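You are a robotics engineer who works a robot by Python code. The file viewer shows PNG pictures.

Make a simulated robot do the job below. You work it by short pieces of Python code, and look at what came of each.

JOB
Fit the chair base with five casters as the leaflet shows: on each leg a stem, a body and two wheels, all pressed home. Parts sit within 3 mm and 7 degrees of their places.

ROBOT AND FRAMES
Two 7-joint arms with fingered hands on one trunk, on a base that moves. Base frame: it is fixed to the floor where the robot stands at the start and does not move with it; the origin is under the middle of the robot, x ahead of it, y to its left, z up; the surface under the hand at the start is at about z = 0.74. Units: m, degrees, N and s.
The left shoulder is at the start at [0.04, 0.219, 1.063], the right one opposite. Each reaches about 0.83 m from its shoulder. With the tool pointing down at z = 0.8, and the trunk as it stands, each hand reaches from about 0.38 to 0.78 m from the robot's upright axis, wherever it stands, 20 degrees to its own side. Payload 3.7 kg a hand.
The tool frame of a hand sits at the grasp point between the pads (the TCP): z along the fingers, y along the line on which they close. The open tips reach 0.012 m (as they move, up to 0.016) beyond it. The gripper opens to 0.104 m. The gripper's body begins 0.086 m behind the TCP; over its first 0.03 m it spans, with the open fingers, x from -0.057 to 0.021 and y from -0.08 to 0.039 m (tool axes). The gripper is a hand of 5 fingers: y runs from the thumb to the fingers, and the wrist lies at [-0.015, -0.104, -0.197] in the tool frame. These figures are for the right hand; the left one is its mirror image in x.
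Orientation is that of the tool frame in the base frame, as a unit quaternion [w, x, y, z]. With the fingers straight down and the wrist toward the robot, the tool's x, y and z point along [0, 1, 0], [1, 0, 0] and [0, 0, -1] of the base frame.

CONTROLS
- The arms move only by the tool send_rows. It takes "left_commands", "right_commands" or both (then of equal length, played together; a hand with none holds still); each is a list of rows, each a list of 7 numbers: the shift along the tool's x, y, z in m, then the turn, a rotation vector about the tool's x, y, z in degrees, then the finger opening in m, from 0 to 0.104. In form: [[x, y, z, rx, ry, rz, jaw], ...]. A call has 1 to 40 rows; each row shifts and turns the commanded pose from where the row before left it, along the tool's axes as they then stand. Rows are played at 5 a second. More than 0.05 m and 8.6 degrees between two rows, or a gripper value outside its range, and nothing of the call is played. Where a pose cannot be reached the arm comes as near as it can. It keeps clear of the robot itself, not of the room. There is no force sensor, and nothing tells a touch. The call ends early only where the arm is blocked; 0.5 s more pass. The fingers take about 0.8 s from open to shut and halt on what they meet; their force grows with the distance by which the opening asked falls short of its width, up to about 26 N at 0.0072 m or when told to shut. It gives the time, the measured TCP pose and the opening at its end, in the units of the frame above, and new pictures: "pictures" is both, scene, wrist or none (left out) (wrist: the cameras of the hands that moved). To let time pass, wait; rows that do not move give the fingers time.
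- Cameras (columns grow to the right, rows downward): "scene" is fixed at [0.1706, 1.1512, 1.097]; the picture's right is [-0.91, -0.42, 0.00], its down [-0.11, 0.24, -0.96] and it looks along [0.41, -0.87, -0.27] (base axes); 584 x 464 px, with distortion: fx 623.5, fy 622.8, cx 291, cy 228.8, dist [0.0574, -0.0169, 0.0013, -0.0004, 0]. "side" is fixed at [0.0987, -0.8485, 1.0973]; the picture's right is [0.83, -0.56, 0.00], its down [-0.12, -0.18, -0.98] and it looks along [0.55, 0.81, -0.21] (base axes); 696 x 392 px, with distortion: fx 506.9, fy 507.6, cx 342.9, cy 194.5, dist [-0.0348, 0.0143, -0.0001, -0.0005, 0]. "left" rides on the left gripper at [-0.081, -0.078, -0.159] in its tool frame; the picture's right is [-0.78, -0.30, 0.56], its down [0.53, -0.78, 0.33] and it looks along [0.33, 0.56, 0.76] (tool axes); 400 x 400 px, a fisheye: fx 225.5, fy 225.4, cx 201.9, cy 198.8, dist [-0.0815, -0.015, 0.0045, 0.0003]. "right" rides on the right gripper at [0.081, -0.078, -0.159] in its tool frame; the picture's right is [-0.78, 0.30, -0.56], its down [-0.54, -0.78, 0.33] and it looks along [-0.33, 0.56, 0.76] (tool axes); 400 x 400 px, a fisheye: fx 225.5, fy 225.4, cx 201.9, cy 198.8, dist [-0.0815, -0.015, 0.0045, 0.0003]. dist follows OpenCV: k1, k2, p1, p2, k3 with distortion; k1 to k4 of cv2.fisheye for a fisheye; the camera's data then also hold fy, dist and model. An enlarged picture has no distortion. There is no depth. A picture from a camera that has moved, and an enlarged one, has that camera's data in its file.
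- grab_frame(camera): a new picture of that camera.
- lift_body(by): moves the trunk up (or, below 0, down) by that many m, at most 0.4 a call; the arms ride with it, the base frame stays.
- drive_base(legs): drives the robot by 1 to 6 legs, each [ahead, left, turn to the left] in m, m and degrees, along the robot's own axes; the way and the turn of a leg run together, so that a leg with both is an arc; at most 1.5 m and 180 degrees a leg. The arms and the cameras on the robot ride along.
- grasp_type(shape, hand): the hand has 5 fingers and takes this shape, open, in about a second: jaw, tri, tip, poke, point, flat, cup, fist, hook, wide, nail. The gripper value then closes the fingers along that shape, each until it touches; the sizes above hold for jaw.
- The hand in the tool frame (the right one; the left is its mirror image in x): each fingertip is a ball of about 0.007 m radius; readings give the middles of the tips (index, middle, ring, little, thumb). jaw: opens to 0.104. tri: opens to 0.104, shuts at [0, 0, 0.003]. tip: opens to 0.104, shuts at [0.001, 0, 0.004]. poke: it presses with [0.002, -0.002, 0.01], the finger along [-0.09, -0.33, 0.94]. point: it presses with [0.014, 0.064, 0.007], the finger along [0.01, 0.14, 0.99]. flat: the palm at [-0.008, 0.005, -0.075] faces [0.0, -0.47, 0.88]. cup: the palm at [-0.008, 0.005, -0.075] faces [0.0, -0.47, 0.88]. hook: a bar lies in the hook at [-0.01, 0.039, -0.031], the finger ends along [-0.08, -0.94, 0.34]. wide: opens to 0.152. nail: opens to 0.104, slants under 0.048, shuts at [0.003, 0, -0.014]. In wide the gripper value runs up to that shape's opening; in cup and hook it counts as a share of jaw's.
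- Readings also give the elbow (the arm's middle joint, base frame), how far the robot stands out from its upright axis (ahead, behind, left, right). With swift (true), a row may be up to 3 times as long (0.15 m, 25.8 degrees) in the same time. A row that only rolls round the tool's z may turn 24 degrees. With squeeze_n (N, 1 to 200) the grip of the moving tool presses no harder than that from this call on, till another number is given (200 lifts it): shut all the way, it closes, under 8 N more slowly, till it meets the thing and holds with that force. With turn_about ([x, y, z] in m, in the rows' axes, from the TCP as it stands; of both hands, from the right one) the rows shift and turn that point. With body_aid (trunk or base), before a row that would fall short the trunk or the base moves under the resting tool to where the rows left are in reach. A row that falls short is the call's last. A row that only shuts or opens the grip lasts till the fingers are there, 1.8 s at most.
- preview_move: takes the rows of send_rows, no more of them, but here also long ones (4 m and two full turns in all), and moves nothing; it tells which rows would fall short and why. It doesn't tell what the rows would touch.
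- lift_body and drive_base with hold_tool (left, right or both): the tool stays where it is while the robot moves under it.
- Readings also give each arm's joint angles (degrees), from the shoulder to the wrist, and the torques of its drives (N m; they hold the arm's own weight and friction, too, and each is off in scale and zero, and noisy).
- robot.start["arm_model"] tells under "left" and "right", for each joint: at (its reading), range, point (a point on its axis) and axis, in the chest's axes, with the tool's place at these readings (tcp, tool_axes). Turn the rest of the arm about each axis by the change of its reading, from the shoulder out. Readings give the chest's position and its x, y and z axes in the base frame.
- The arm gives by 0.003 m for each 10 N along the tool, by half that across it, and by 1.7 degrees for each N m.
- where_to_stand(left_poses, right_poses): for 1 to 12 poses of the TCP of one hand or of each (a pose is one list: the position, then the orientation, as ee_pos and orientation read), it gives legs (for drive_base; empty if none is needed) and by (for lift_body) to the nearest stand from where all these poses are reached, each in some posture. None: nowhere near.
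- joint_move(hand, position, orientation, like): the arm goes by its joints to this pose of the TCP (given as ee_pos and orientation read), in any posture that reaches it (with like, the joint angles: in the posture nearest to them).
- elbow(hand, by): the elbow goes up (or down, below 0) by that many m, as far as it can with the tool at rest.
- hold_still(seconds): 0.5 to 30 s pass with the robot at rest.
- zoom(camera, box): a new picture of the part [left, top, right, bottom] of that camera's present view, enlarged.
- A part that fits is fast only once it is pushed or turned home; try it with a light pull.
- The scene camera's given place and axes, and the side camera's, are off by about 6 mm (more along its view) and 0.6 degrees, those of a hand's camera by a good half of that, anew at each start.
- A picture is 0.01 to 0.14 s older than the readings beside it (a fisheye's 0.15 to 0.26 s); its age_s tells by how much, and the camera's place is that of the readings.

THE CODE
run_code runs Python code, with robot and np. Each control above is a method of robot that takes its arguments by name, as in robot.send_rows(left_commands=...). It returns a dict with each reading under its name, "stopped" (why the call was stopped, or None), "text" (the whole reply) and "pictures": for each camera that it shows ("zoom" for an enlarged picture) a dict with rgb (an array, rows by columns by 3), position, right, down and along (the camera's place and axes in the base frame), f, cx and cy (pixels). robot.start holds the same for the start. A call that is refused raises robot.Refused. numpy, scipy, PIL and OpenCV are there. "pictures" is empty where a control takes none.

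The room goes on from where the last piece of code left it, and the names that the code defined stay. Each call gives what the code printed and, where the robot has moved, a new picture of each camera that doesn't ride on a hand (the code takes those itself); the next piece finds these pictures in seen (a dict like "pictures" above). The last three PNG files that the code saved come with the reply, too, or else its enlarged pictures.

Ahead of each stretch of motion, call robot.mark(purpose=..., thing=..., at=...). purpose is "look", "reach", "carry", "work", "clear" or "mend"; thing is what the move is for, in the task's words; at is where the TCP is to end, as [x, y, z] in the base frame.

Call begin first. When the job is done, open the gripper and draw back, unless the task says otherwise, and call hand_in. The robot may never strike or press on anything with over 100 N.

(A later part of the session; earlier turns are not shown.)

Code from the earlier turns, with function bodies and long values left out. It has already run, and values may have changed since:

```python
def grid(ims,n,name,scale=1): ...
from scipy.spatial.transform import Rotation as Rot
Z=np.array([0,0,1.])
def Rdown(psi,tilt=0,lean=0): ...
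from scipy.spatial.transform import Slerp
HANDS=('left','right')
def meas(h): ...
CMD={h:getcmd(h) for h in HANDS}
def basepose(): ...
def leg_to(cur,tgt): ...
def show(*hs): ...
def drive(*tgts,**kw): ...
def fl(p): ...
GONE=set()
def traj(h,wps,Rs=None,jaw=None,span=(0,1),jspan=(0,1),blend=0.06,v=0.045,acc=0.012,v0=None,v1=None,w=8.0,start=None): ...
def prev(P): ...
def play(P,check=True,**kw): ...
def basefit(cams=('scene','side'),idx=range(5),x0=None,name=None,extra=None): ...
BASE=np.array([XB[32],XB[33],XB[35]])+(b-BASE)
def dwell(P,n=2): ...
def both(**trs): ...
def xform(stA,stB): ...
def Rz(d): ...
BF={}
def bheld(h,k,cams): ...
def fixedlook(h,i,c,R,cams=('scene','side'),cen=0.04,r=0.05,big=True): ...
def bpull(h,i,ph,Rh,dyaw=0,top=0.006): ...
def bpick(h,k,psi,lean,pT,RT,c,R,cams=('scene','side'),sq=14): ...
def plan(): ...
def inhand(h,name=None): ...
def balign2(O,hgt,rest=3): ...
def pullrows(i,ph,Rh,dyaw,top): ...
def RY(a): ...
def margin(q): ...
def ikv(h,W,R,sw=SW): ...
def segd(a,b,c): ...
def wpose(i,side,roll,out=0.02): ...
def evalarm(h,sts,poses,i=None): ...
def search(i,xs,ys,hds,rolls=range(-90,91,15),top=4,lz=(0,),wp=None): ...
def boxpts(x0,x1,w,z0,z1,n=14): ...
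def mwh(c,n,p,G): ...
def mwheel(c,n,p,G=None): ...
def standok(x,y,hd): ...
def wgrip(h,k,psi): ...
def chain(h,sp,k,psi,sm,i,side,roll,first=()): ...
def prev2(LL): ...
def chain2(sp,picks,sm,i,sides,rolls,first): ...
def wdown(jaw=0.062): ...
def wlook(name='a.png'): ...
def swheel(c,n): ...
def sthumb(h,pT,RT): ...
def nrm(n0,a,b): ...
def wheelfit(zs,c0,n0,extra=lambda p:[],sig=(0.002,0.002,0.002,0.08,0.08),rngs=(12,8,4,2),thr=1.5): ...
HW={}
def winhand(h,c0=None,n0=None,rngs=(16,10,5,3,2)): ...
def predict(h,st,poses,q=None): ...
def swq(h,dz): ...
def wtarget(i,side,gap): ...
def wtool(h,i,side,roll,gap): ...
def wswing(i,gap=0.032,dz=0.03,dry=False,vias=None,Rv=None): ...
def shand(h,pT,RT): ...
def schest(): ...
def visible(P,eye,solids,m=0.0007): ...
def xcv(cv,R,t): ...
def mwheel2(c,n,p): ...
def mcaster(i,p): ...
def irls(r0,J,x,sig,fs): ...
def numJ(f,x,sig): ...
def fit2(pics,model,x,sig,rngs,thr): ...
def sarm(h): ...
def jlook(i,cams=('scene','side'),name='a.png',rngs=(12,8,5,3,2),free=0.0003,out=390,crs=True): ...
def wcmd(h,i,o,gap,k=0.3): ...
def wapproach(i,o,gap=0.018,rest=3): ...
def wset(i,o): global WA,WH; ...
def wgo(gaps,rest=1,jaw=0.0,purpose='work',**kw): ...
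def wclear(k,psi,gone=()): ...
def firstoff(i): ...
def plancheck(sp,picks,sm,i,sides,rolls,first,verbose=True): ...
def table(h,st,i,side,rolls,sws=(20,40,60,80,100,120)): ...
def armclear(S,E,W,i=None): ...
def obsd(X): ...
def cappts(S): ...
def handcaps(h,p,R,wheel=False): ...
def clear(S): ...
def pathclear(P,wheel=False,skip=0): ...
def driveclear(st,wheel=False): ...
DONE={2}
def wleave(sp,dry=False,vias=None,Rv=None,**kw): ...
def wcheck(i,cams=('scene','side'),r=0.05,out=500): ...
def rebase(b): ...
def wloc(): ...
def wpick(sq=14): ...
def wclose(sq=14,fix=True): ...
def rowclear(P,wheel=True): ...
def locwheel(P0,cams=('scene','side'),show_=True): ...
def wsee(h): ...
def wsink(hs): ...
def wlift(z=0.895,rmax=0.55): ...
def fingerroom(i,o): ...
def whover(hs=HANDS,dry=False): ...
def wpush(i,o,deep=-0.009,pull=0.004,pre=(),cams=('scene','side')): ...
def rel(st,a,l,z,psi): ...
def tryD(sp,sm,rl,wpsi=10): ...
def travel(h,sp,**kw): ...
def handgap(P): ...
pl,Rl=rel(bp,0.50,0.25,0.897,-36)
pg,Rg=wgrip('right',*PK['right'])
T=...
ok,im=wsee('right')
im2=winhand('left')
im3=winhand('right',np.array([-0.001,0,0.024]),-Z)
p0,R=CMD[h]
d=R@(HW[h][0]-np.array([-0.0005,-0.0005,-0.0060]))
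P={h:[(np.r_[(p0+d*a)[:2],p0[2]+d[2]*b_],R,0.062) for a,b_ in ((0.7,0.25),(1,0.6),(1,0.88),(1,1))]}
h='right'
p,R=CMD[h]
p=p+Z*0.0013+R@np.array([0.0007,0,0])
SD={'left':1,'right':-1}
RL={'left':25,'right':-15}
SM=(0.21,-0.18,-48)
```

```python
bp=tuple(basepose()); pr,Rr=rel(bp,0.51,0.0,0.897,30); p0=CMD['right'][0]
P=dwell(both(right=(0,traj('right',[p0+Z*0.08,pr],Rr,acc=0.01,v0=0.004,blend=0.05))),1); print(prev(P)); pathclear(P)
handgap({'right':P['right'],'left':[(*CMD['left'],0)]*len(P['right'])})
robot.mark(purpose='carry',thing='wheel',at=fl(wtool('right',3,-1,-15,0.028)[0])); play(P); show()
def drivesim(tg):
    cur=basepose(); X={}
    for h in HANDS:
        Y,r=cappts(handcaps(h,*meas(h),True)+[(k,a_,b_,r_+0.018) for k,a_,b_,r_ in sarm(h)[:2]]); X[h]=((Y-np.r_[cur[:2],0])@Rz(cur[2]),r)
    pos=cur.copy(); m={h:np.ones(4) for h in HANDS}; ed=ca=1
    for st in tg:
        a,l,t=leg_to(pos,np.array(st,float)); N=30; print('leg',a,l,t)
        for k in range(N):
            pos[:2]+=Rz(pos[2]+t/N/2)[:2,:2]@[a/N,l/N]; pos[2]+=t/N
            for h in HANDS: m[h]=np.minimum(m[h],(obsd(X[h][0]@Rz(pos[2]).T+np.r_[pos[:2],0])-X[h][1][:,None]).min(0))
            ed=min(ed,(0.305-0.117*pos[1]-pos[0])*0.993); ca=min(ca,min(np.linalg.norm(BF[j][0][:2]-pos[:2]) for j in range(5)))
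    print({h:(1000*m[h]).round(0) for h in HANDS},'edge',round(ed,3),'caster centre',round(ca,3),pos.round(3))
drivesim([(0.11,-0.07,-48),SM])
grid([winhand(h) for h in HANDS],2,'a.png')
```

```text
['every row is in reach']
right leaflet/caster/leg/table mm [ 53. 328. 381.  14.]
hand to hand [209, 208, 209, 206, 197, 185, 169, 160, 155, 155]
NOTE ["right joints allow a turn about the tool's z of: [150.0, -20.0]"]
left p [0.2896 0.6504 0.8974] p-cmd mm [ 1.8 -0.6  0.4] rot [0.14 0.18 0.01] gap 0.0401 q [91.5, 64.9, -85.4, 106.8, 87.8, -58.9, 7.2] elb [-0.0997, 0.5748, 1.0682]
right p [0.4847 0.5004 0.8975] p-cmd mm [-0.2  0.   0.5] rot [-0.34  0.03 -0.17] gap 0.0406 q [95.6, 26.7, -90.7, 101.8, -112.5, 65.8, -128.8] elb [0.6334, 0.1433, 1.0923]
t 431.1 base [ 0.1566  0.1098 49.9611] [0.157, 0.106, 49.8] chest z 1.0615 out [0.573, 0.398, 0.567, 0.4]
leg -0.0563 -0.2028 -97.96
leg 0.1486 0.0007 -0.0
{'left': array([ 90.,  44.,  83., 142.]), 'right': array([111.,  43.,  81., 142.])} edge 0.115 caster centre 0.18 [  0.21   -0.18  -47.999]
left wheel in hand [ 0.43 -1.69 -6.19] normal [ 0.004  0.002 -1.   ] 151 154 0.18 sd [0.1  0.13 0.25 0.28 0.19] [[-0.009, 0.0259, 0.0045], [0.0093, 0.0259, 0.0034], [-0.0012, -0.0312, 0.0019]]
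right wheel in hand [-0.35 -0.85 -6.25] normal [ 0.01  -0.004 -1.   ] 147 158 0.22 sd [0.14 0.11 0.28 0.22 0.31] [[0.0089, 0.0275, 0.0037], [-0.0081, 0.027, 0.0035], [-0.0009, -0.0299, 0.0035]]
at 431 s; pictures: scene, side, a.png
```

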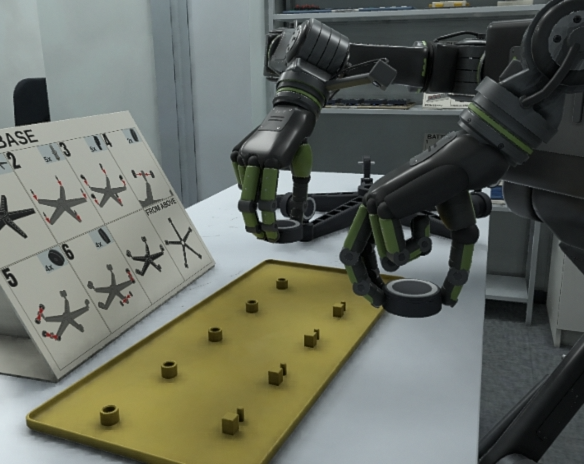

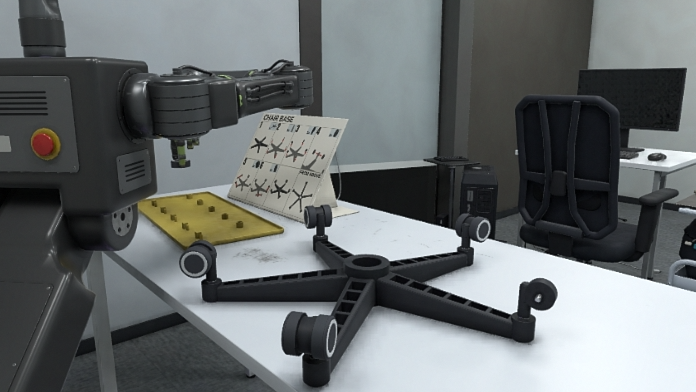

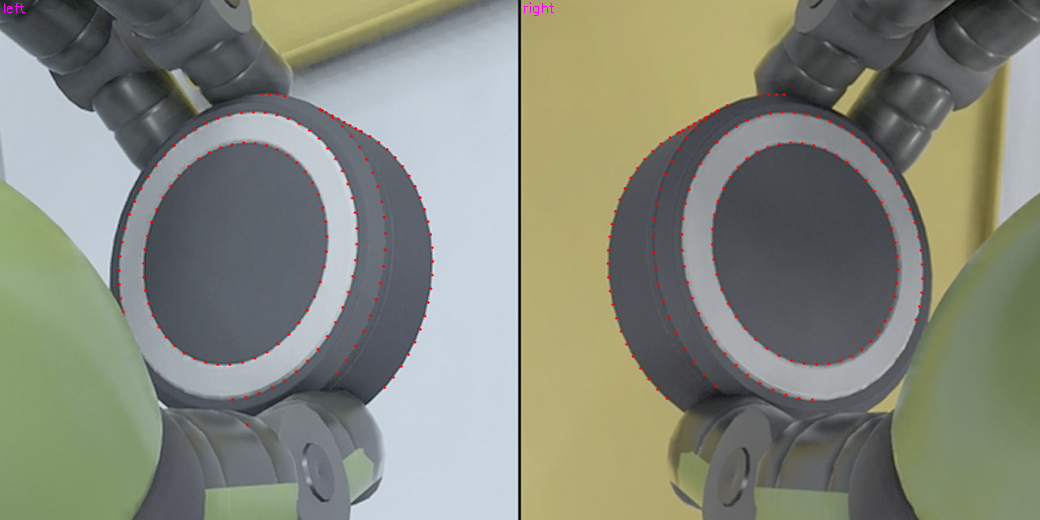

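```python
def swingat(sm,i,rl,gap=0.028,dz=0.010):
    f=xform(sm,basepose()); g=xform(basepose(),sm); T={}; keep=dict(CMD)
    try:
        for h in HANDS: CMD[h]=f(*keep[h])
        RL.update(rl); P=wswing(i,gap,dz,dry=True)
    finally: CMD.update(keep)
    for h in HANDS:
        p,R=wtool(h,i,SD[h],RL[h],-0.008); p0,R0,j=P[h][-1]; P[h]=P[h][:-4]+[(p0+(p-p0)*a,R,j) for a in (0.5,1)]
    print(sm,rl,prev({h:[(*g(p,R),j) for p,R,j in P[h]] for h in HANDS})); rowclear(P)
    for h in HANDS: predict(h,sm,[(p,R) for p,R,j in P[h]][3::5]+[P[h][-1][:2]])
    return P
P=swingat(SM,3,{'left':25,'right':-15})
P=swingat((0.205,-0.17,-52),3,{'left':20,'right':-15})
```

```text
(0.21, -0.18, -48) {'left': 25, 'right': -15} ['every row is in reach']
{'left': [53, 50, 47, 46, 44, 42, 41, 40, 38, 36, 34, 32, 30, 28, 25, 22, 19, 15, 11, -6, -11], 'right': [120, 112, 106, 100, 95, 90, 84, 79, 74, 69, 63, 58, 52, 45, 38, 31, 24, 16, 11, -6, -11]}
left q [ 89.  57. -85.  88. 102. -65.  13.] err 0.0 elb [ 0.714 -0.03   1.065] wrist [ 0.791 -0.313  1.084] clear 0.159 margin 50.0
left q [ 85.  50. -85.  67. 118. -74.  23.] err 0.0 elb [ 0.715 -0.072  1.049] wrist [ 0.856 -0.329  1.047] clear 0.159 margin 41.0
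left q [ 78.  45. -84.  51. 132. -80.  37.] err 0.0 elb [ 0.71  -0.096  1.02 ] wrist [ 0.895 -0.321  0.984] clear 0.114 margin 32.0
left q [ 70.  44. -83.  49. 142. -78.  50.] err 0.0 elb [ 0.704 -0.091  0.987] wrist [ 0.891 -0.305  0.913] clear 0.058 margin 22.0
left q [ 69.  46. -83.  58. 142. -71.  54.] err 0.0 elb [ 0.704 -0.084  0.982] wrist [ 0.858 -0.32   0.903] clear 0.062 margin 22.0
right q [  89.   24.  -86.   95. -107.   64. -109.] err 0.0 elb [ 0.188 -0.651  1.063] wrist [ 0.466 -0.558  1.081] clear 0.25 margin 47.0
right q [  81.   25.  -81.   94. -105.   59.  -78.] err 0.0 elb [ 0.179 -0.651  1.019] wrist [ 0.461 -0.574  1.046] clear 0.229 margin 48.0
right q [  69.   26.  -76.   97. -113.   50.  -40.] err 0.0 elb [ 0.167 -0.641  0.964] wrist [ 0.448 -0.559  0.991] clear 0.179 margin 47.0
right q [  55.   21.  -71.   96. -130.   44.   -9.] err 0.0 elb [ 0.171 -0.605  0.895] wrist [ 0.452 -0.522  0.924] clear 0.111 margin 34.0
right q [  55.   14.  -72.   89. -131.   42.   -9.] err 0.0 elb [ 0.203 -0.588  0.892] wrist [ 0.484 -0.507  0.914] clear 0.099 margin 33.0
(0.205, -0.17, -52) {'left': 20, 'right': -15} ['every row is in reach']
{'left': [45, 41, 39, 37, 36, 34, 33, 33, 32, 31, 30, 29, 27, 25, 23, 21, 19, 15, 11, -6, -11], 'right': [150, 140, 132, 125, 118, 111, 104, 97, 91, 84, 78, 71, 63, 55, 46, 36, 26, 16, 11, -6, -11]}
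left q [ 89.  59. -85.  88. 102. -66.  13.] err 0.0 elb [ 0.718 -0.046  1.065] wrist [ 0.782 -0.332  1.085] clear 0.16 margin 49.0
left q [ 85.  52. -85.  67. 118. -75.  24.] err 0.0 elb [ 0.717 -0.083  1.051] wrist [ 0.853 -0.343  1.049] clear 0.16 margin 40.0
left q [ 79.  48. -85.  50. 132. -82.  39.] err 0.0 elb [ 0.713 -0.106  1.024] wrist [ 0.897 -0.332  0.987] clear 0.12 margin 32.0
left q [ 71.  48. -84.  49. 143. -80.  54.] err 0.0 elb [ 0.708 -0.098  0.993] wrist [ 0.894 -0.312  0.918] clear 0.065 margin 21.0
left q [ 69.  49. -84.  58. 142. -73.  58.] err 0.0 elb [ 0.708 -0.091  0.989] wrist [ 0.862 -0.327  0.908] clear 0.068 margin 22.0
right q [  90.   22.  -86.   93. -106.   65. -110.] err 0.0 elb [ 0.159 -0.635  1.065] wrist [ 0.443 -0.562  1.084] clear 0.249 margin 45.0
right q [  81.   22.  -81.   90. -102.   59.  -81.] err 0.0 elb [ 0.159 -0.632  1.022] wrist [ 0.446 -0.578  1.049] clear 0.229 margin 45.0
right q [  71.   22.  -77.   92. -108.   50.  -44.] err 0.0 elb [ 0.154 -0.621  0.969] wrist [ 0.44  -0.561  0.996] clear 0.181 margin 45.0
right q [  58.   16.  -73.   90. -125.   42.  -14.] err 0.0 elb [ 0.166 -0.585  0.904] wrist [ 0.452 -0.522  0.924] clear 0.108 margin 39.0
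right q [  58.    9.  -74.   82. -125.   40.  -15.] err 0.0 elb [ 0.197 -0.568  0.902] wrist [ 0.484 -0.507  0.914] clear 0.096 margin 32.0
at 431 s; pictures: scene, side
```

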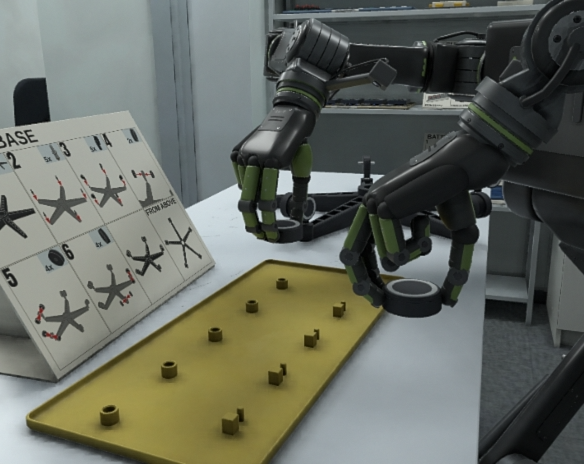

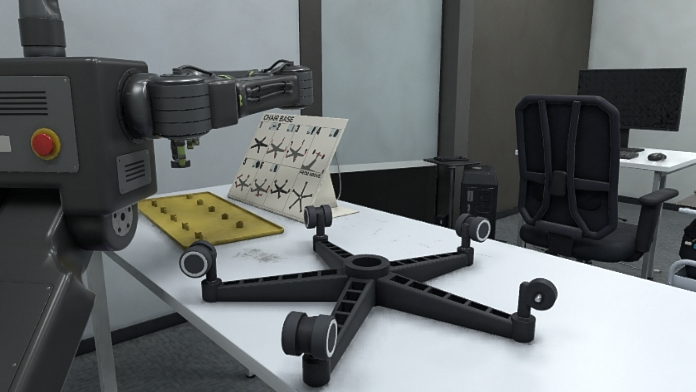

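```python
RL={'left':22,'right':-15}; SM=(0.205,-0.178,-48)
robot.mark(purpose='carry',thing='wheel',at=fl(wtool('right',3,-1,-15,0.028)[0]))
r=drive((0.11,-0.072,-48),SM); print(r['stopped']); show()
P=wswing(3,gap=0.028,dz=0.010,dry=True); print(prev(P)); rowclear(P); handgap(P)
for h in HANDS: predict(h,tuple(basepose()),[(p,R) for p,R,j in P[h]][::6])
ims=[winhand(h) for h in HANDS]
```

```text
None
left p [ 0.7223 -0.379   0.897 ] p-cmd mm [ 0.1  0.4 -0.4] rot [ 0.07  0.13 -0.01] gap 0.0402 q [91.3, 65.1, -85.3, 107.0, 87.8, -58.6, 7.1] elb [0.7026, 0.0159, 1.0671]
right p [ 0.5459 -0.5512  0.8969] p-cmd mm [-0.5  0.7 -0.5] rot [-0.01  0.02 -0.02] gap 0.0399 q [95.6, 26.8, -90.7, 102.1, -113.0, 65.7, -128.5] elb [0.1756, -0.6507, 1.0921]
t 437.3 base [  0.2075  -0.1765 -47.825 ] [0.2051, -0.1743, -47.7] chest z 1.0605 out [0.573, 0.398, 0.567, 0.401]
['every row is in reach']
{'left': [55, 51, 48, 46, 44, 43, 41, 40, 39, 37, 36, 33, 31, 28, 26, 23, 19, 15, 11, 11, 11, 11, 11], 'right': [119, 111, 104, 99, 94, 89, 84, 79, 74, 69, 63, 57, 51, 45, 38, 31, 24, 16, 11, 11, 11, 11, 11]}
hand to hand [152, 151, 151, 151, 149, 143, 137, 132, 127, 122, 118, 113, 109, 104, 100, 94, 88, 78, 69, 69, 69, 69, 69]
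left q [ 91.  63. -86. 103.  91. -60.   8.] err 0.0 elb [0.706 0.006 1.069] wrist [ 0.739 -0.284  1.094] clear 0.158 margin 41.0
left q [ 88.  52. -85.  75. 111. -72.  20.] err 0.0 elb [ 0.713 -0.056  1.058] wrist [ 0.829 -0.325  1.069] clear 0.158 margin 43.0
left q [ 81.  43. -84.  51. 128. -82.  35.] err 0.0 elb [ 0.708 -0.1    1.029] wrist [ 0.891 -0.328  1.002] clear 0.13 margin 33.0
left q [ 71.  42. -83.  46. 141. -81.  53.] err 0.0 elb [ 0.7   -0.1    0.987] wrist [ 0.893 -0.309  0.916] clear 0.062 margin 23.0
right q [  94.   26.  -90.  100. -112.   65. -124.] err 0.0 elb [ 0.179 -0.65   1.085] wrist [ 0.45  -0.536  1.093] clear 0.247 margin 44.0
right q [  84.   25.  -83.   93. -105.   61.  -91.] err 0.0 elb [ 0.182 -0.648  1.038] wrist [ 0.463 -0.567  1.062] clear 0.238 margin 48.0
right q [  72.   26.  -77.   96. -109.   51.  -49.] err 0.0 elb [ 0.168 -0.641  0.976] wrist [ 0.45  -0.564  1.003] clear 0.19 margin 48.0
right q [  55.   21.  -71.   95. -129.   43.  -10.] err 0.0 elb [ 0.171 -0.602  0.896] wrist [ 0.452 -0.522  0.924] clear 0.11 margin 35.0
left wheel in hand [ 0.98 -1.56 -6.22] normal [ 0.004  0.004 -1.   ] 149 150 0.2 sd [0.13 0.13 0.29 0.2  0.29] [[-0.009, 0.0259, 0.0045], [0.0093, 0.0259, 0.0034], [0.0, -0.031, 0.0028]]
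right wheel in hand [-0.97 -0.29 -6.26] normal [-0.001  0.001 -1.   ] 148 159 0.24 sd [0.09 0.14 0.24 0.3  0.21] [[0.0092, 0.0287, 0.004], [-0.0093, 0.0275, 0.0037], [-0.0009, -0.0299, 0.0035]]
at 437 s; pictures: scene, side, 2796_zoom.png, 2798_zoom.png
```

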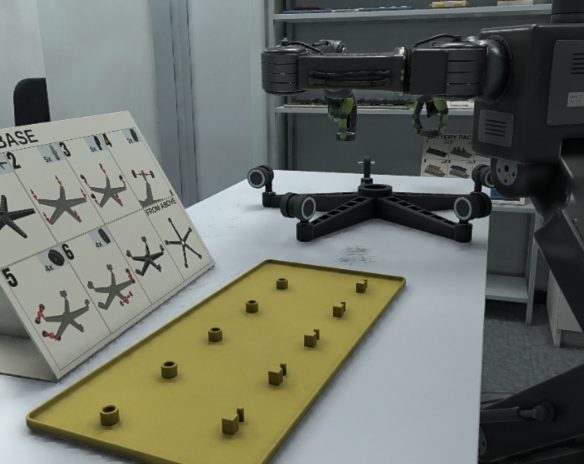

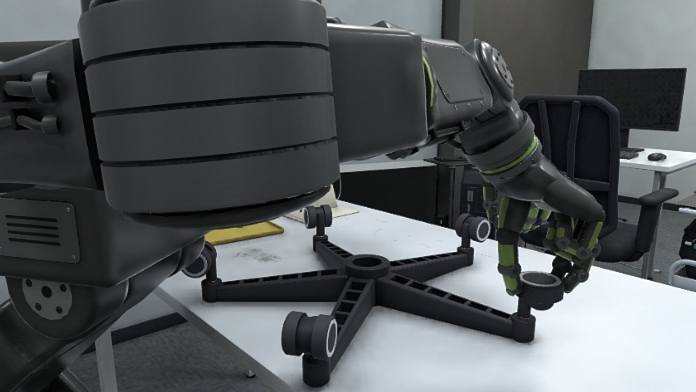

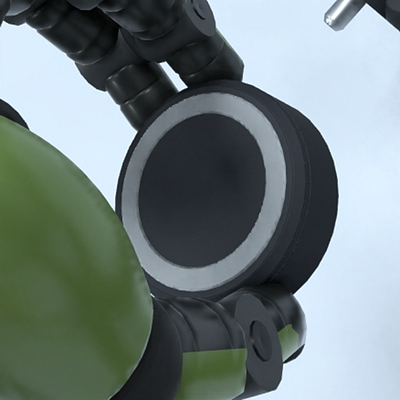

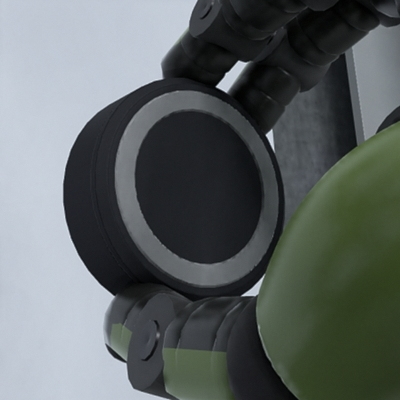

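```python
wswing(3,gap=0.028,dz=0.010)
ims=[winhand(h) for h in HANDS]
o=jlook(3)
```

```text
NOTE ["left joints allow a turn about the tool's z of: [90.0, -20.0]", "right joints allow a turn about the tool's z of: [300.0, -30.0]"]
left p [ 0.7348 -0.4389  0.8247] p-cmd mm [-0.4  1.1 -1. ] rot [ 0.05 -0.01  0.04] gap 0.0399 q [71.5, 42.7, -82.4, 47.5, 140.5, -80.6, 53.9] elb [0.6985, -0.0947, 0.9885]
right p [ 0.6481 -0.479   0.8273] p-cmd mm [-0.4  0.3 -0.1] rot [-0.01 -0.05  0.1 ] gap 0.0402 q [57.0, 21.2, -72.1, 95.6, -127.6, 43.1, -9.7] elb [0.1697, -0.609, 0.9003]
t 441.9 base [  0.2079  -0.1767 -47.8169] [0.2051, -0.1743, -47.7] chest z 1.06 out [0.613, 0.398, 0.487, 0.383]
left wheel in hand [ 1.24 -1.63 -6.08] normal [-0.007  0.007 -1.   ] 147 149 0.26 sd [0.29 0.08 0.18 0.29 0.29] [[-0.0088, 0.0259, 0.0047], [0.0093, 0.0259, 0.0034], [0.0, -0.031, 0.0028]]
right wheel in hand [-0.87 -0.15 -6.19] normal [ 0.004  0.009 -1.   ] 152 159 0.25 sd [0.21 0.19 0.16 0.27 0.28] [[0.0092, 0.0287, 0.004], [-0.0093, 0.0275, 0.0037], [-0.0009, -0.0299, 0.0035]]
   coarse left left [0.2 0. ] 0.9 149
   coarse left right [ 0.3 -1.4] 0.74 116
   coarse left c [-0.6 -3.4] 0.84 31
   coarse right right [0. 0.] 0.93 158
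   coarse right left [ 5.1 -1.1] 0.82 112
   coarse right c [ 4.  -3.7] 0.85 35
   coarse scene left [ 1.8 -1.8] 0.6 162
   coarse scene right [-3.6 -2.7] 0.7 127
   coarse scene c [0.9 0.5] 0.75 256
   coarse side left [9.  2.4] 0.54 58
   coarse side right [ 0.5 -5.8] 0.88 113
   res mm [  0.1   0.1  -0.2  -0.    0.1   0.1   0.    0.1  -0.1  -0.    0.    0.    0.1   0.4   0.   -0.4  -0.7  -0.4 -11.8  -3.3   0.1   0.2]
left gap 23.25 mouth off (trail,up) [-1.1  13.51] tilt [0.1 0.5] hand corr [-2.7  1.4  1.8] [ 0.2 -0.2 -0.2] sd [0.15 0.08 0.12] in hand [ 1.3 -1.7 -5.9] [ 0.    -0.002]
right gap 24.73 mouth off (trail,up) [ 0.68 14.43] tilt [ 0.1 -0.1] hand corr [3.3 2.  3.6] [-0.1  0.  -0.1] sd [0.12 0.1  0.09] in hand [-0.9 -0.1 -6.1] [0.001 0.006]
edges 1267 1345 0.38 caster shift [-0.01  0.13 -0.07]
at 442 s; pictures: scene, side, a.png
```

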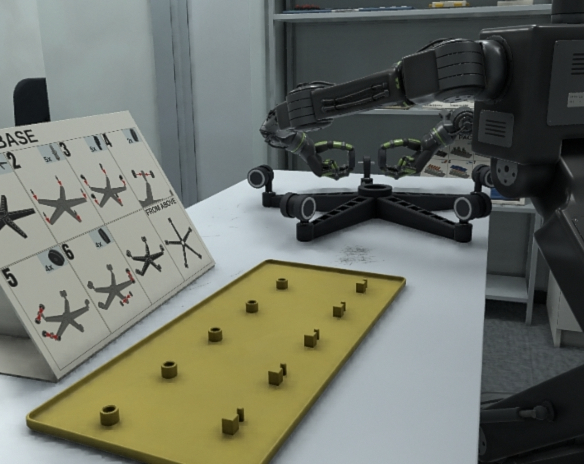

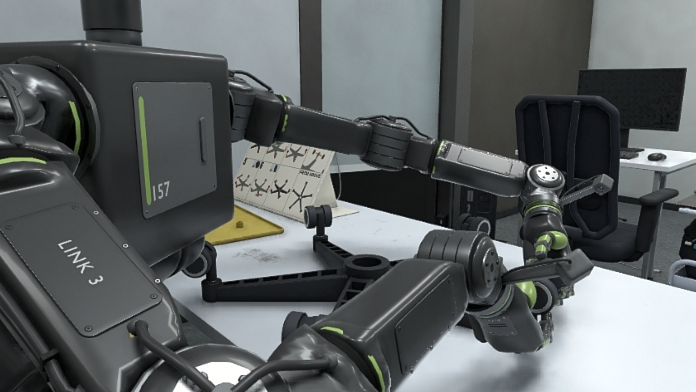

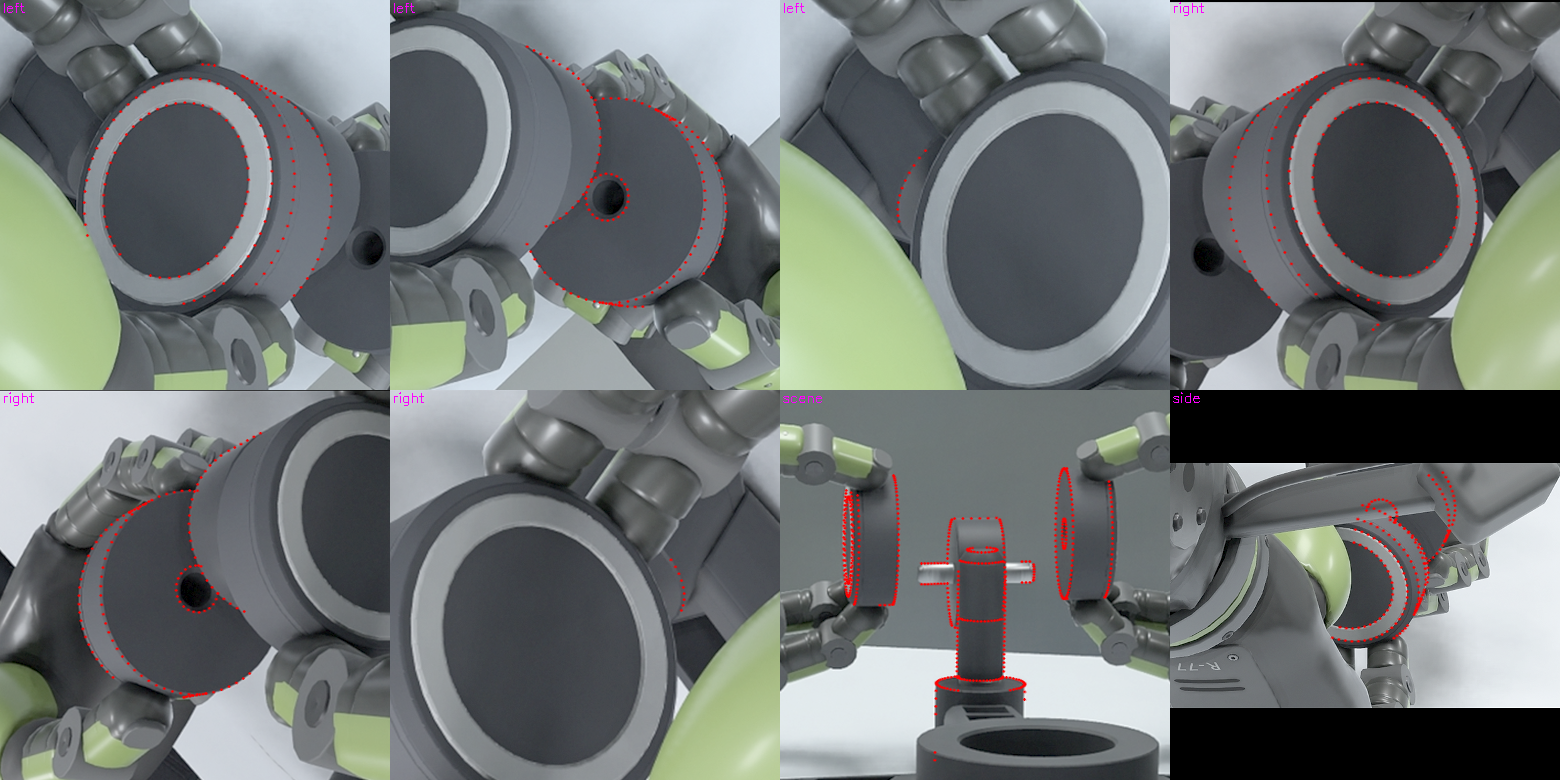

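```python
wapproach(3,o)
o=jlook(3)
fingerroom(3,o)
```

```text
NOTE ["left joints allow a turn about the tool's z of: [90.0, -20.0]", "right joints allow a turn about the tool's z of: [310.0, -30.0]"]
left p [ 0.7307 -0.4427  0.8111] p-cmd mm [ 0.1  0.  -0.4] rot [-0.04  0.04 -0.14] gap 0.0399 q [69.6, 41.8, -81.7, 46.5, 140.7, -79.8, 52.3] elb [0.6984, -0.1005, 0.9767]
right p [ 0.6542 -0.4758  0.8125] p-cmd mm [ 0.2  0.1 -0.4] rot [0.2  0.03 0.18] gap 0.0402 q [55.9, 19.9, -72.7, 93.4, -128.1, 41.8, -10.4] elb [0.1722, -0.6, 0.8962]
t 443.4 base [  0.2079  -0.1767 -47.8169] [0.2051, -0.1743, -47.7] chest z 1.06 out [0.612, 0.398, 0.483, 0.377]
   coarse left left [0.2 0. ] 0.9 147
   coarse left right [ 0.3 -1.4] 0.82 86
   coarse left c [-2.6 -3.7] 0.96 37
   coarse right right [-0.2  0. ] 0.96 159
   coarse right left [ 5.2 -1.2] 0.9 89
   coarse right c [ 5.5 -3.8] 1.0 40
   coarse scene left [ 3.2 -2.3] 0.67 164
   coarse scene right [-3.2 -3.6] 0.75 127
   coarse scene c [0.5 0. ] 0.79 256
   coarse side left [-5.5  5. ] 0.6 73
   coarse side right [ 2.1 -6.3] 0.87 110
   coarse side c [ 1.3 -5.3] 0.72 31
   res mm [-0.1  0.  -0.1 -0.1  0.3  0.2  0.1  0.   0.1  0.  -0.3  0.   0.  -0.  -0.  -0.7 -0.4  0.   3.6 -6.5 -0.   0.1 -1.2  5.4]
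left gap 18.90 mouth off (trail,up) [-0.84  0.17] tilt [ 0.1 -0. ] hand corr [-3.7  0.1  2.9] [ 0.  -0.1  0. ] sd [0.18 0.09 0.13] in hand [ 1.4 -1.6 -5.9] [-0.003 -0.002]
right gap 18.54 mouth off (trail,up) [-1.06 -0.26] tilt [0.3 0. ] hand corr [3.5 0.8 4.6] [-0.1  0.2  0.1] sd [0.14 0.12 0.1 ] in hand [-0.8 -0.2 -6.2] [0.001 0.008]
edges 1231 1297 0.38 caster shift [-0.14  0.11 -0.1 ]
left ball to socket boss, shut/open [25.2 24.8  9.9  9.5]
right ball to socket boss, shut/open [21.4 20.9  6.7  5.3]
at 443 s; pictures: scene, side, a.png
```

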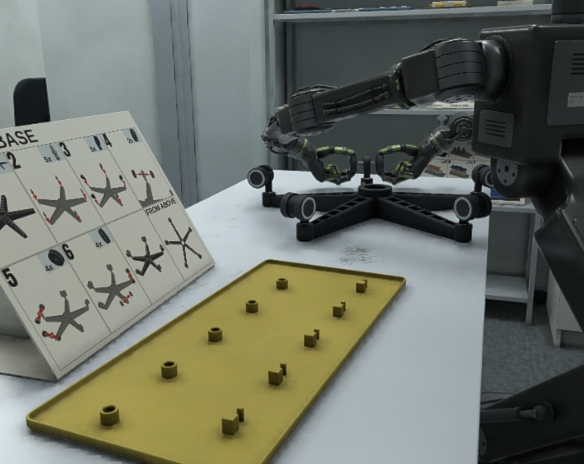

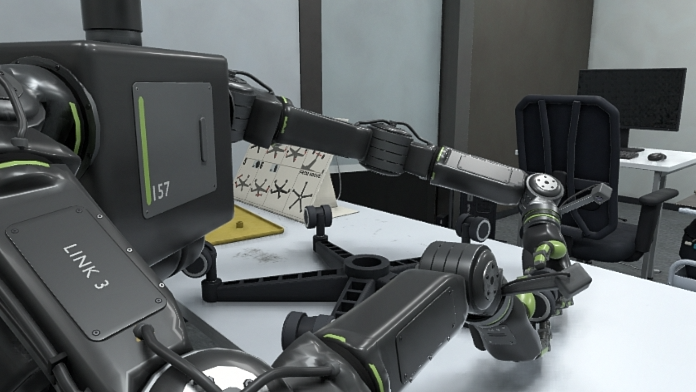

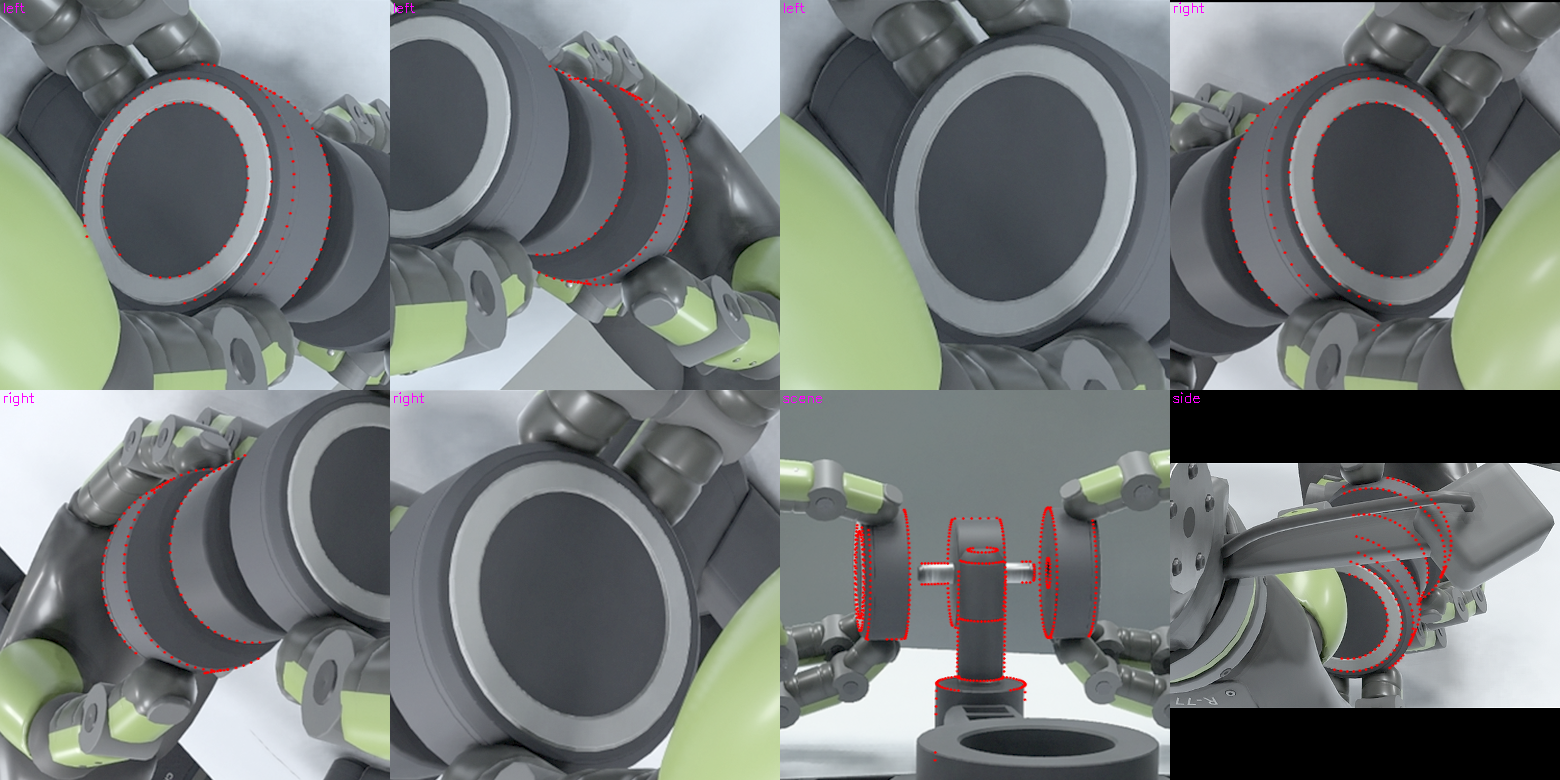

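```python
o=wpush(3,o,deep=-0.008)
```

```text
NOTE ["left joints allow a turn about the tool's z of: [90.0, -30.0]", "right joints allow a turn about the tool's z of: [130.0, -20.0]"]
left lag -0.0 p-cmd [-0.3  0.6  0.3] force [-0.4 -0.5  0.2] gap 0.0399
right lag -1.3 p-cmd [ 0.7  1.7 -0.2] force [ 1.4 -0.1 -0.4] gap 0.0403
NOTE ["left joints allow a turn about the tool's z of: [100.0, -30.0]", "right joints allow a turn about the tool's z of: [110.0, -20.0]"]
left lag 6.3 p-cmd [ 5.7  2.7 -0.2] force [11.  11.3  3.7] gap 0.042
right lag 5.8 p-cmd [-4.6 -3.9  0.4] force [-25.4  -6.5   4.1] gap 0.0411
NOTE ["left joints allow a turn about the tool's z of: [90.0, -30.0]", "right joints allow a turn about the tool's z of: [130.0, -20.0]"]
left lag -2.6 p-cmd [-2.1 -1.6  0.5] force [-3.7 -2.5 -0.9] gap 0.0413
right lag -2.9 p-cmd [ 2.1  2.3 -0.2] force [ 6.6  2.8 -2. ] gap 0.0393
   coarse left left [0.2 0.2] 0.89 146
   coarse left right [-0.8  0.6] 0.78 65
   coarse right right [-0.8  0. ] 0.88 158
   coarse right left [ 4.5 -3.1] 0.88 71
   coarse scene left [ 3.6 -1.8] 0.61 164
   coarse scene right [-2.3  5.4] 0.76 100
   coarse scene c [-0.5 -0.5] 0.72 228
   coarse side left [-1.6 -0.8] 0.69 58
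   coarse side right [ 1.1 -7.1] 0.89 112
   res mm [ -0.1   0.1   0.2  -0.1   0.1   0.1  -0.    0.    0.    0.   -0.1 -10.2   0.    0.3   0.2   0.   -0.2   0.1]
left gap 0.92 mouth off (trail,up) [ 0.04 -0.14] tilt [-0.6  0.5] hand corr [-3.  -0.5  1.8] [-0.4 -0.3  0. ] sd [0.18 0.08 0.11] in hand [ 1.5 -1.9 -5.7] [ 0.01  -0.019]
right gap 0.46 mouth off (trail,up) [0.2 0.1] tilt [0.7 1. ] hand corr [2.5 1.9 5.2] [-0.5  0.4 -0. ] sd [0.13 0.1  0.1 ] in hand [-0.4 -0.  -5.4] [0.018 0.   ]
edges 1105 1177 0.4 caster shift [ 0.41  0.29 -0.02]
at 447 s; pictures: scene, side, a.png
```

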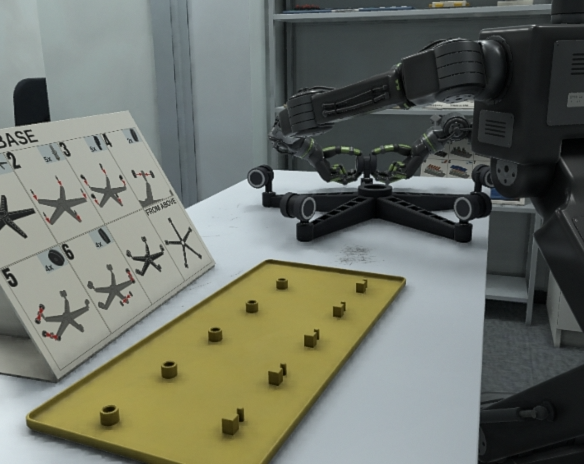

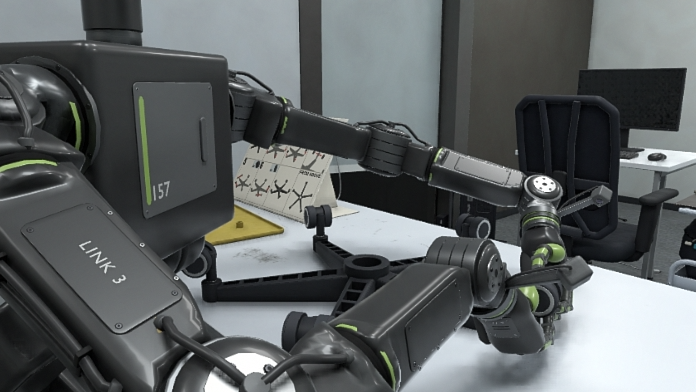

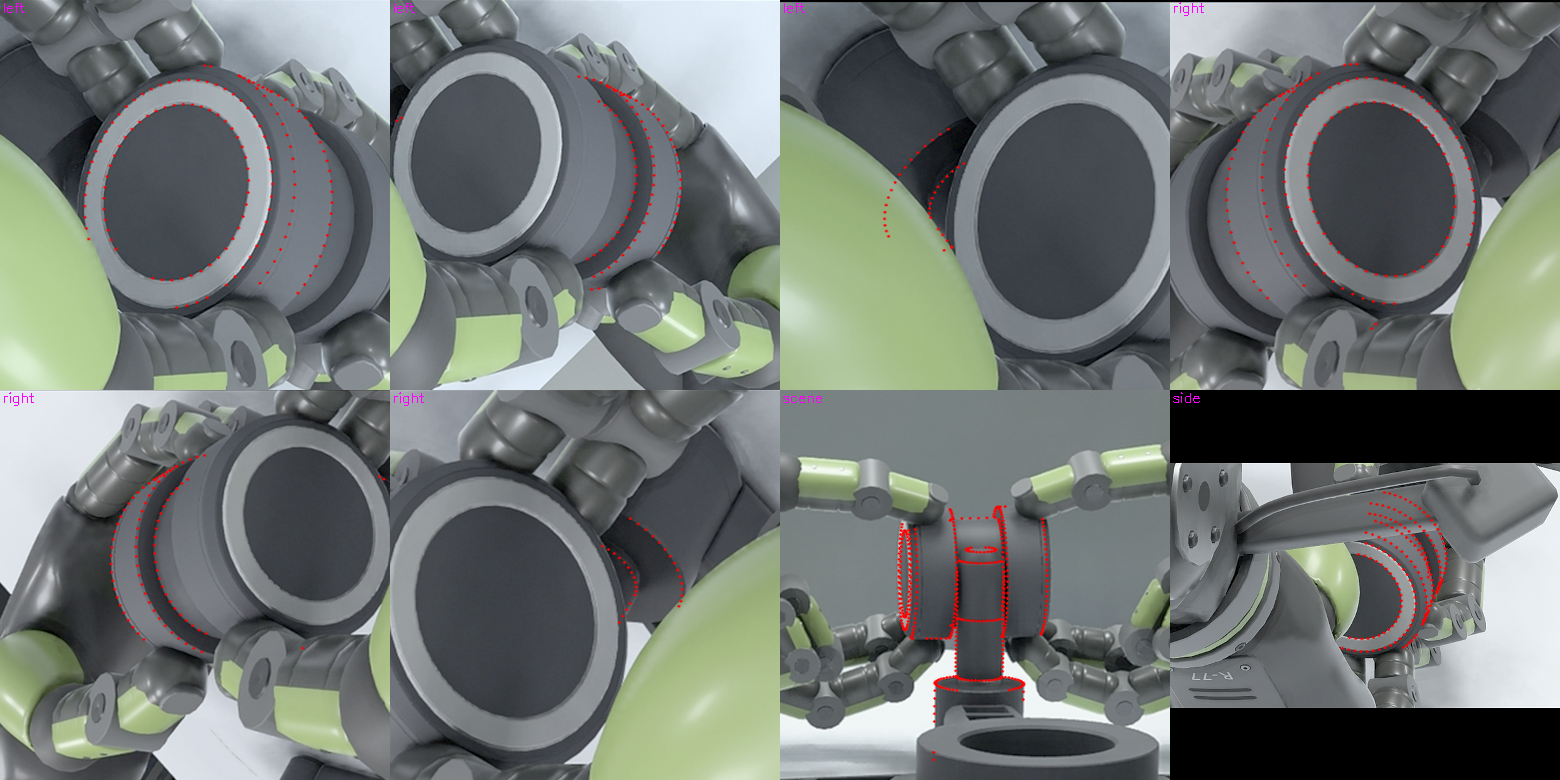

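```python
DONE.add(3)
A={};T={}; bp=tuple(basepose())
FIN={'left':rel(bp,0.47,0.27,0.96,-30)[0],'right':rel(bp,0.45,-0.02,0.96,30)[0]}
for h in HANDS:
    p0,R0=WH[h][0]+WA[h]*0.002,WH[h][1]; A[h]=[(p0,R0,0.05),(p0,R0,0.058)]
    Rd=Rdown(bp[2]+{'left':-36,'right':30}[h]); R1=Slerp([0,1],Rot.from_matrix([R0,Rd]))(0.4).as_matrix()
    T[h]=(0,traj(h,[p0+WA[h]*0.032,p0+WA[h]*0.042+Z*0.085,FIN[h]],R1,0.09,span=(0.25,1),jspan=(0.35,0.8),blend=0.025,start=(p0,R0,0.058)))
B=both(**T); P={h:A[h]+B[h] for h in HANDS}; print(len(P['left']),prev(P)); pathclear(P,skip=5); rowclear(P,False); handgap(P)
for h in HANDS: predict(h,bp,[(p,R) for p,R,j in P[h]][::4]+[P[h][-1][:2]])
```

```text
13 ['every row is in reach']
left leaflet/caster/leg/table mm [503.  30.  83.  70.]
right leaflet/caster/leg/table mm [757.  39.  97.  90.]
{'left': [-9, -9, -1, 15, 24, 29, 41, 54, 66, 82, 100, 114, 121], 'right': [-8, -8, 0, 16, 23, 38, 64, 87, 109, 132, 157, 179, 186]}
hand to hand [23, 23, 45, 82, 97, 106, 125, 144, 164, 186, 211, 234, 245]
left q [ 68.  42. -81.  50. 140. -77.  54.] err 0.0 elb [ 0.698 -0.097  0.977] wrist [ 0.873 -0.319  0.9  ] clear 0.058 margin 24.0
left q [ 72.  41. -81.  42. 140. -85.  53.] err 0.0 elb [ 0.701 -0.103  0.993] wrist [ 0.906 -0.305  0.934] clear 0.072 margin 24.0
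left q [ 84.  51. -81.  60. 129. -86.  45.] err 0.0 elb [ 0.713 -0.06   1.046] wrist [ 0.889 -0.294  1.054] clear 0.158 margin 29.0
left q [ 90.  62. -79.  79. 122. -86.  39.] err 0.0 elb [0.708 0.    1.069] wrist [ 0.85  -0.251  1.121] clear 0.158 margin 29.0
left q [ 90.  62. -79.  79. 122. -86.  39.] err 0.0 elb [0.708 0.    1.069] wrist [ 0.85  -0.251  1.121] clear 0.158 margin 29.0
right q [  56.   17.  -73.   90. -130.   41.  -10.] err 0.0 elb [ 0.191 -0.591  0.896] wrist [ 0.474 -0.513  0.911] clear 0.101 margin 34.0
right q [  59.   24.  -71.  100. -125.   47.   -9.] err 0.0 elb [ 0.163 -0.617  0.918] wrist [ 0.44 -0.53  0.96] clear 0.135 margin 39.0
right q [  74.   35.  -72.  108. -106.   57.  -42.] err 0.0 elb [ 0.124 -0.656  0.996] wrist [ 0.398 -0.568  1.055] clear 0.225 margin 36.0
right q [ 81.  45. -70. 114. -95.  65. -66.] err 0.0 elb [ 0.073 -0.667  1.035] wrist [ 0.345 -0.587  1.112] clear 0.282 margin 30.0
right q [ 81.  45. -70. 114. -95.  65. -66.] err 0.0 elb [ 0.073 -0.667  1.035] wrist [ 0.345 -0.587  1.112] clear 0.282 margin 30.0
at 447 s; pictures: scene, side
```

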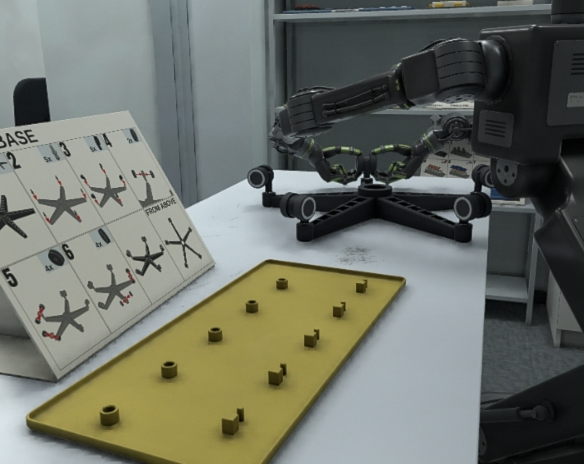

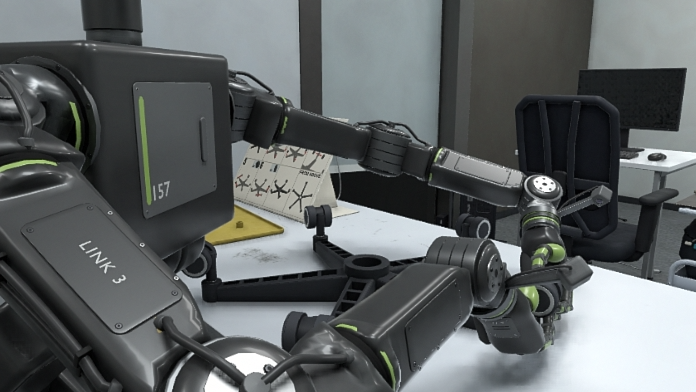

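```python
robot.mark(purpose='clear',thing='wheel',at=fl(FIN['right'])); play(A); play(B); show()
bp=basepose(); SE=tuple(np.r_[bp[:2]+Rz(bp[2])[:2,:2]@[-0.30,-0.04],bp[2]]); print(SE); drivesim([SE])
ims=wcheck(3)
if ims: grid(ims,2,'a.png')
```

```text
NOTE ["left joints allow a turn about the tool's z of: [90.0, -30.0]", "right joints allow a turn about the tool's z of: [120.0, -20.0]"]
NOTE ["left joints allow a turn about the tool's z of: [100.0, -80.0]", "right joints allow a turn about the tool's z of: [330.0, -60.0]"]
left p [ 0.7241 -0.3418  0.9612] p-cmd mm [ 0.3 -0.1  1.2] rot [-0.15  0.21  0.27] gap 0.0906 q [92.5, 61.8, -81.9, 78.5, 123.5, -85.6, 39.1] elb [0.7067, 0.0006, 1.0708]
right p [ 0.4964 -0.5207  0.9606] p-cmd mm [0.9 0.9 0.6] rot [ 0.1  -0.03  0.25] gap 0.0901 q [82.4, 44.7, -70.2, 113.9, -94.3, 65.2, -65.8] elb [0.0747, -0.6675, 1.0356]
t 451.4 base [  0.2063  -0.1761 -47.8169] [0.2051, -0.1743, -47.7] chest z 1.0601 out [0.553, 0.399, 0.554, 0.499]
(np.float64(-0.02479077993269843), np.float64(0.019340659613339306), np.float64(-47.816883420720075))
leg -0.3 -0.04 0.0
{'left': array([267., 105., 108., 169.]), 'right': array([764.,  78., 144., 168.])} edge 0.125 caster centre 0.191 [ -0.025   0.019 -47.817]
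leg D gaps 1.09 0.33 sd [0.08 0.11] off [-0.33 -0.13  0.32  0.27] tilt [-1.  -0.2  0.7  0.8] shift [0.41 0.16 0.1 ] 770 795 0.38 ['scene', 'side']
at 451 s; pictures: scene, side, a.png
```

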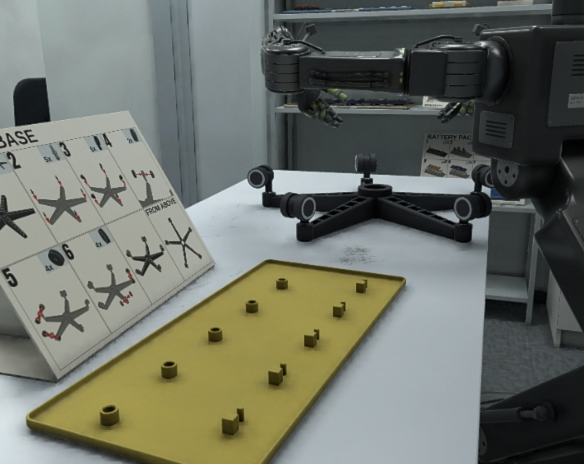

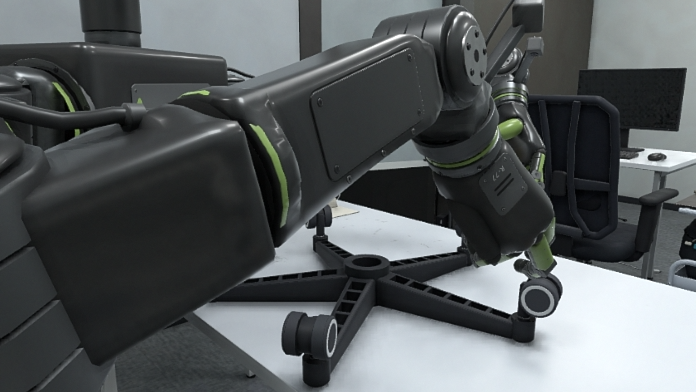

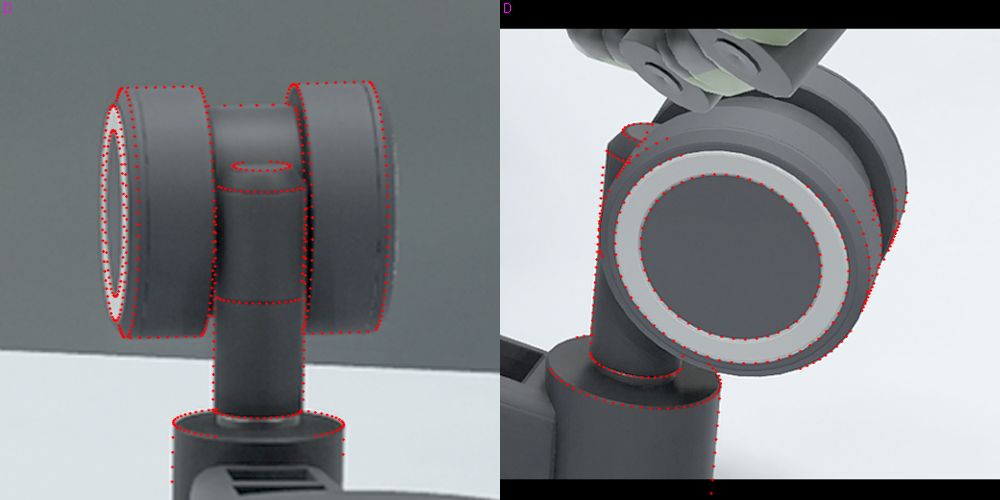

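```python
bp=basepose(); d=Rz(bp[2])[:2,:2]@[-0.32,-0.06]; SE=tuple(np.r_[bp[:2]+d,bp[2]])
robot.mark(purpose='clear',thing='chair base',at=fl(CMD['right'][0]+np.r_[d,0]))
r=drive(SE); print(r['stopped']); show()
b=basefit(); rebase(b)
ims=[]
for i in (2,1,0,4,3): ims+=wcheck(i,out=380)
grid(ims,4,'a.png')
```

```text
None
left p [ 0.4641 -0.1425  0.9592] p-cmd mm [ 1.  -1.8 -1.4] rot [ 0.05  0.1  -0.06] gap 0.0906 q [92.5, 61.6, -81.9, 78.4, 123.3, -85.6, 39.1] elb [0.443, 0.2046, 1.0721]
right p [ 0.2378 -0.3226  0.9595] p-cmd mm [ 1.5 -1.7 -0.4] rot [-0.01  0.18  0.08] gap 0.0901 q [82.3, 44.7, -70.2, 113.8, -94.2, 65.1, -65.9] elb [-0.1882, -0.4691, 1.0346]
t 453.7 base [ -0.0533   0.0236 -47.6303] [-0.0575, 0.0272, -47.7] chest z 1.0612 out [0.556, 0.398, 0.554, 0.498]
base moved mm/deg [0.01 0.03] 0.016 n 564 760 0.38
leg C gaps 0.68 0.70 sd [0.13 0.09] off [0.07 0.06 0.07 0.06] tilt [-0.3  0.2 -0.3  0.2] shift [0.23 0.08 0.02] 878 896 0.25 ['scene', 'side']
leg B gaps 0.82 0.39 sd [0.05 0.08] off [ 0.12 -0.02  0.46  0.02] tilt [-0.1  0.1  0.8  0.4] shift [-0.03  0.11 -0.09] 861 885 0.32 ['scene', 'side']
leg A gaps 0.69 0.82 sd [0.26 0.18] off [ 0.03  0.34 -0.15  0.19] tilt [ 1.   0.9 -0.1  0.2] shift [ 0.21 -0.02 -0.14] 502 586 0.37 ['scene', 'side']
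leg E gaps 0.52 1.02 sd [0.06 0.08] off [ 0.09 -0.05 -0.1  -0.03] tilt [0.5 0.1 0.2 0.6] shift [-0.12 -0.17  0.03] 801 825 0.35 ['scene', 'side']
leg D gaps 1.13 0.34 sd [0.08 0.1 ] off [-0.36 -0.09  0.33  0.14] tilt [-1.2 -0.1  0.7  0.7] shift [0.32 0.12 0.22] 907 936 0.39 ['scene', 'side']
at 454 s; pictures: scene, side, a.png
```

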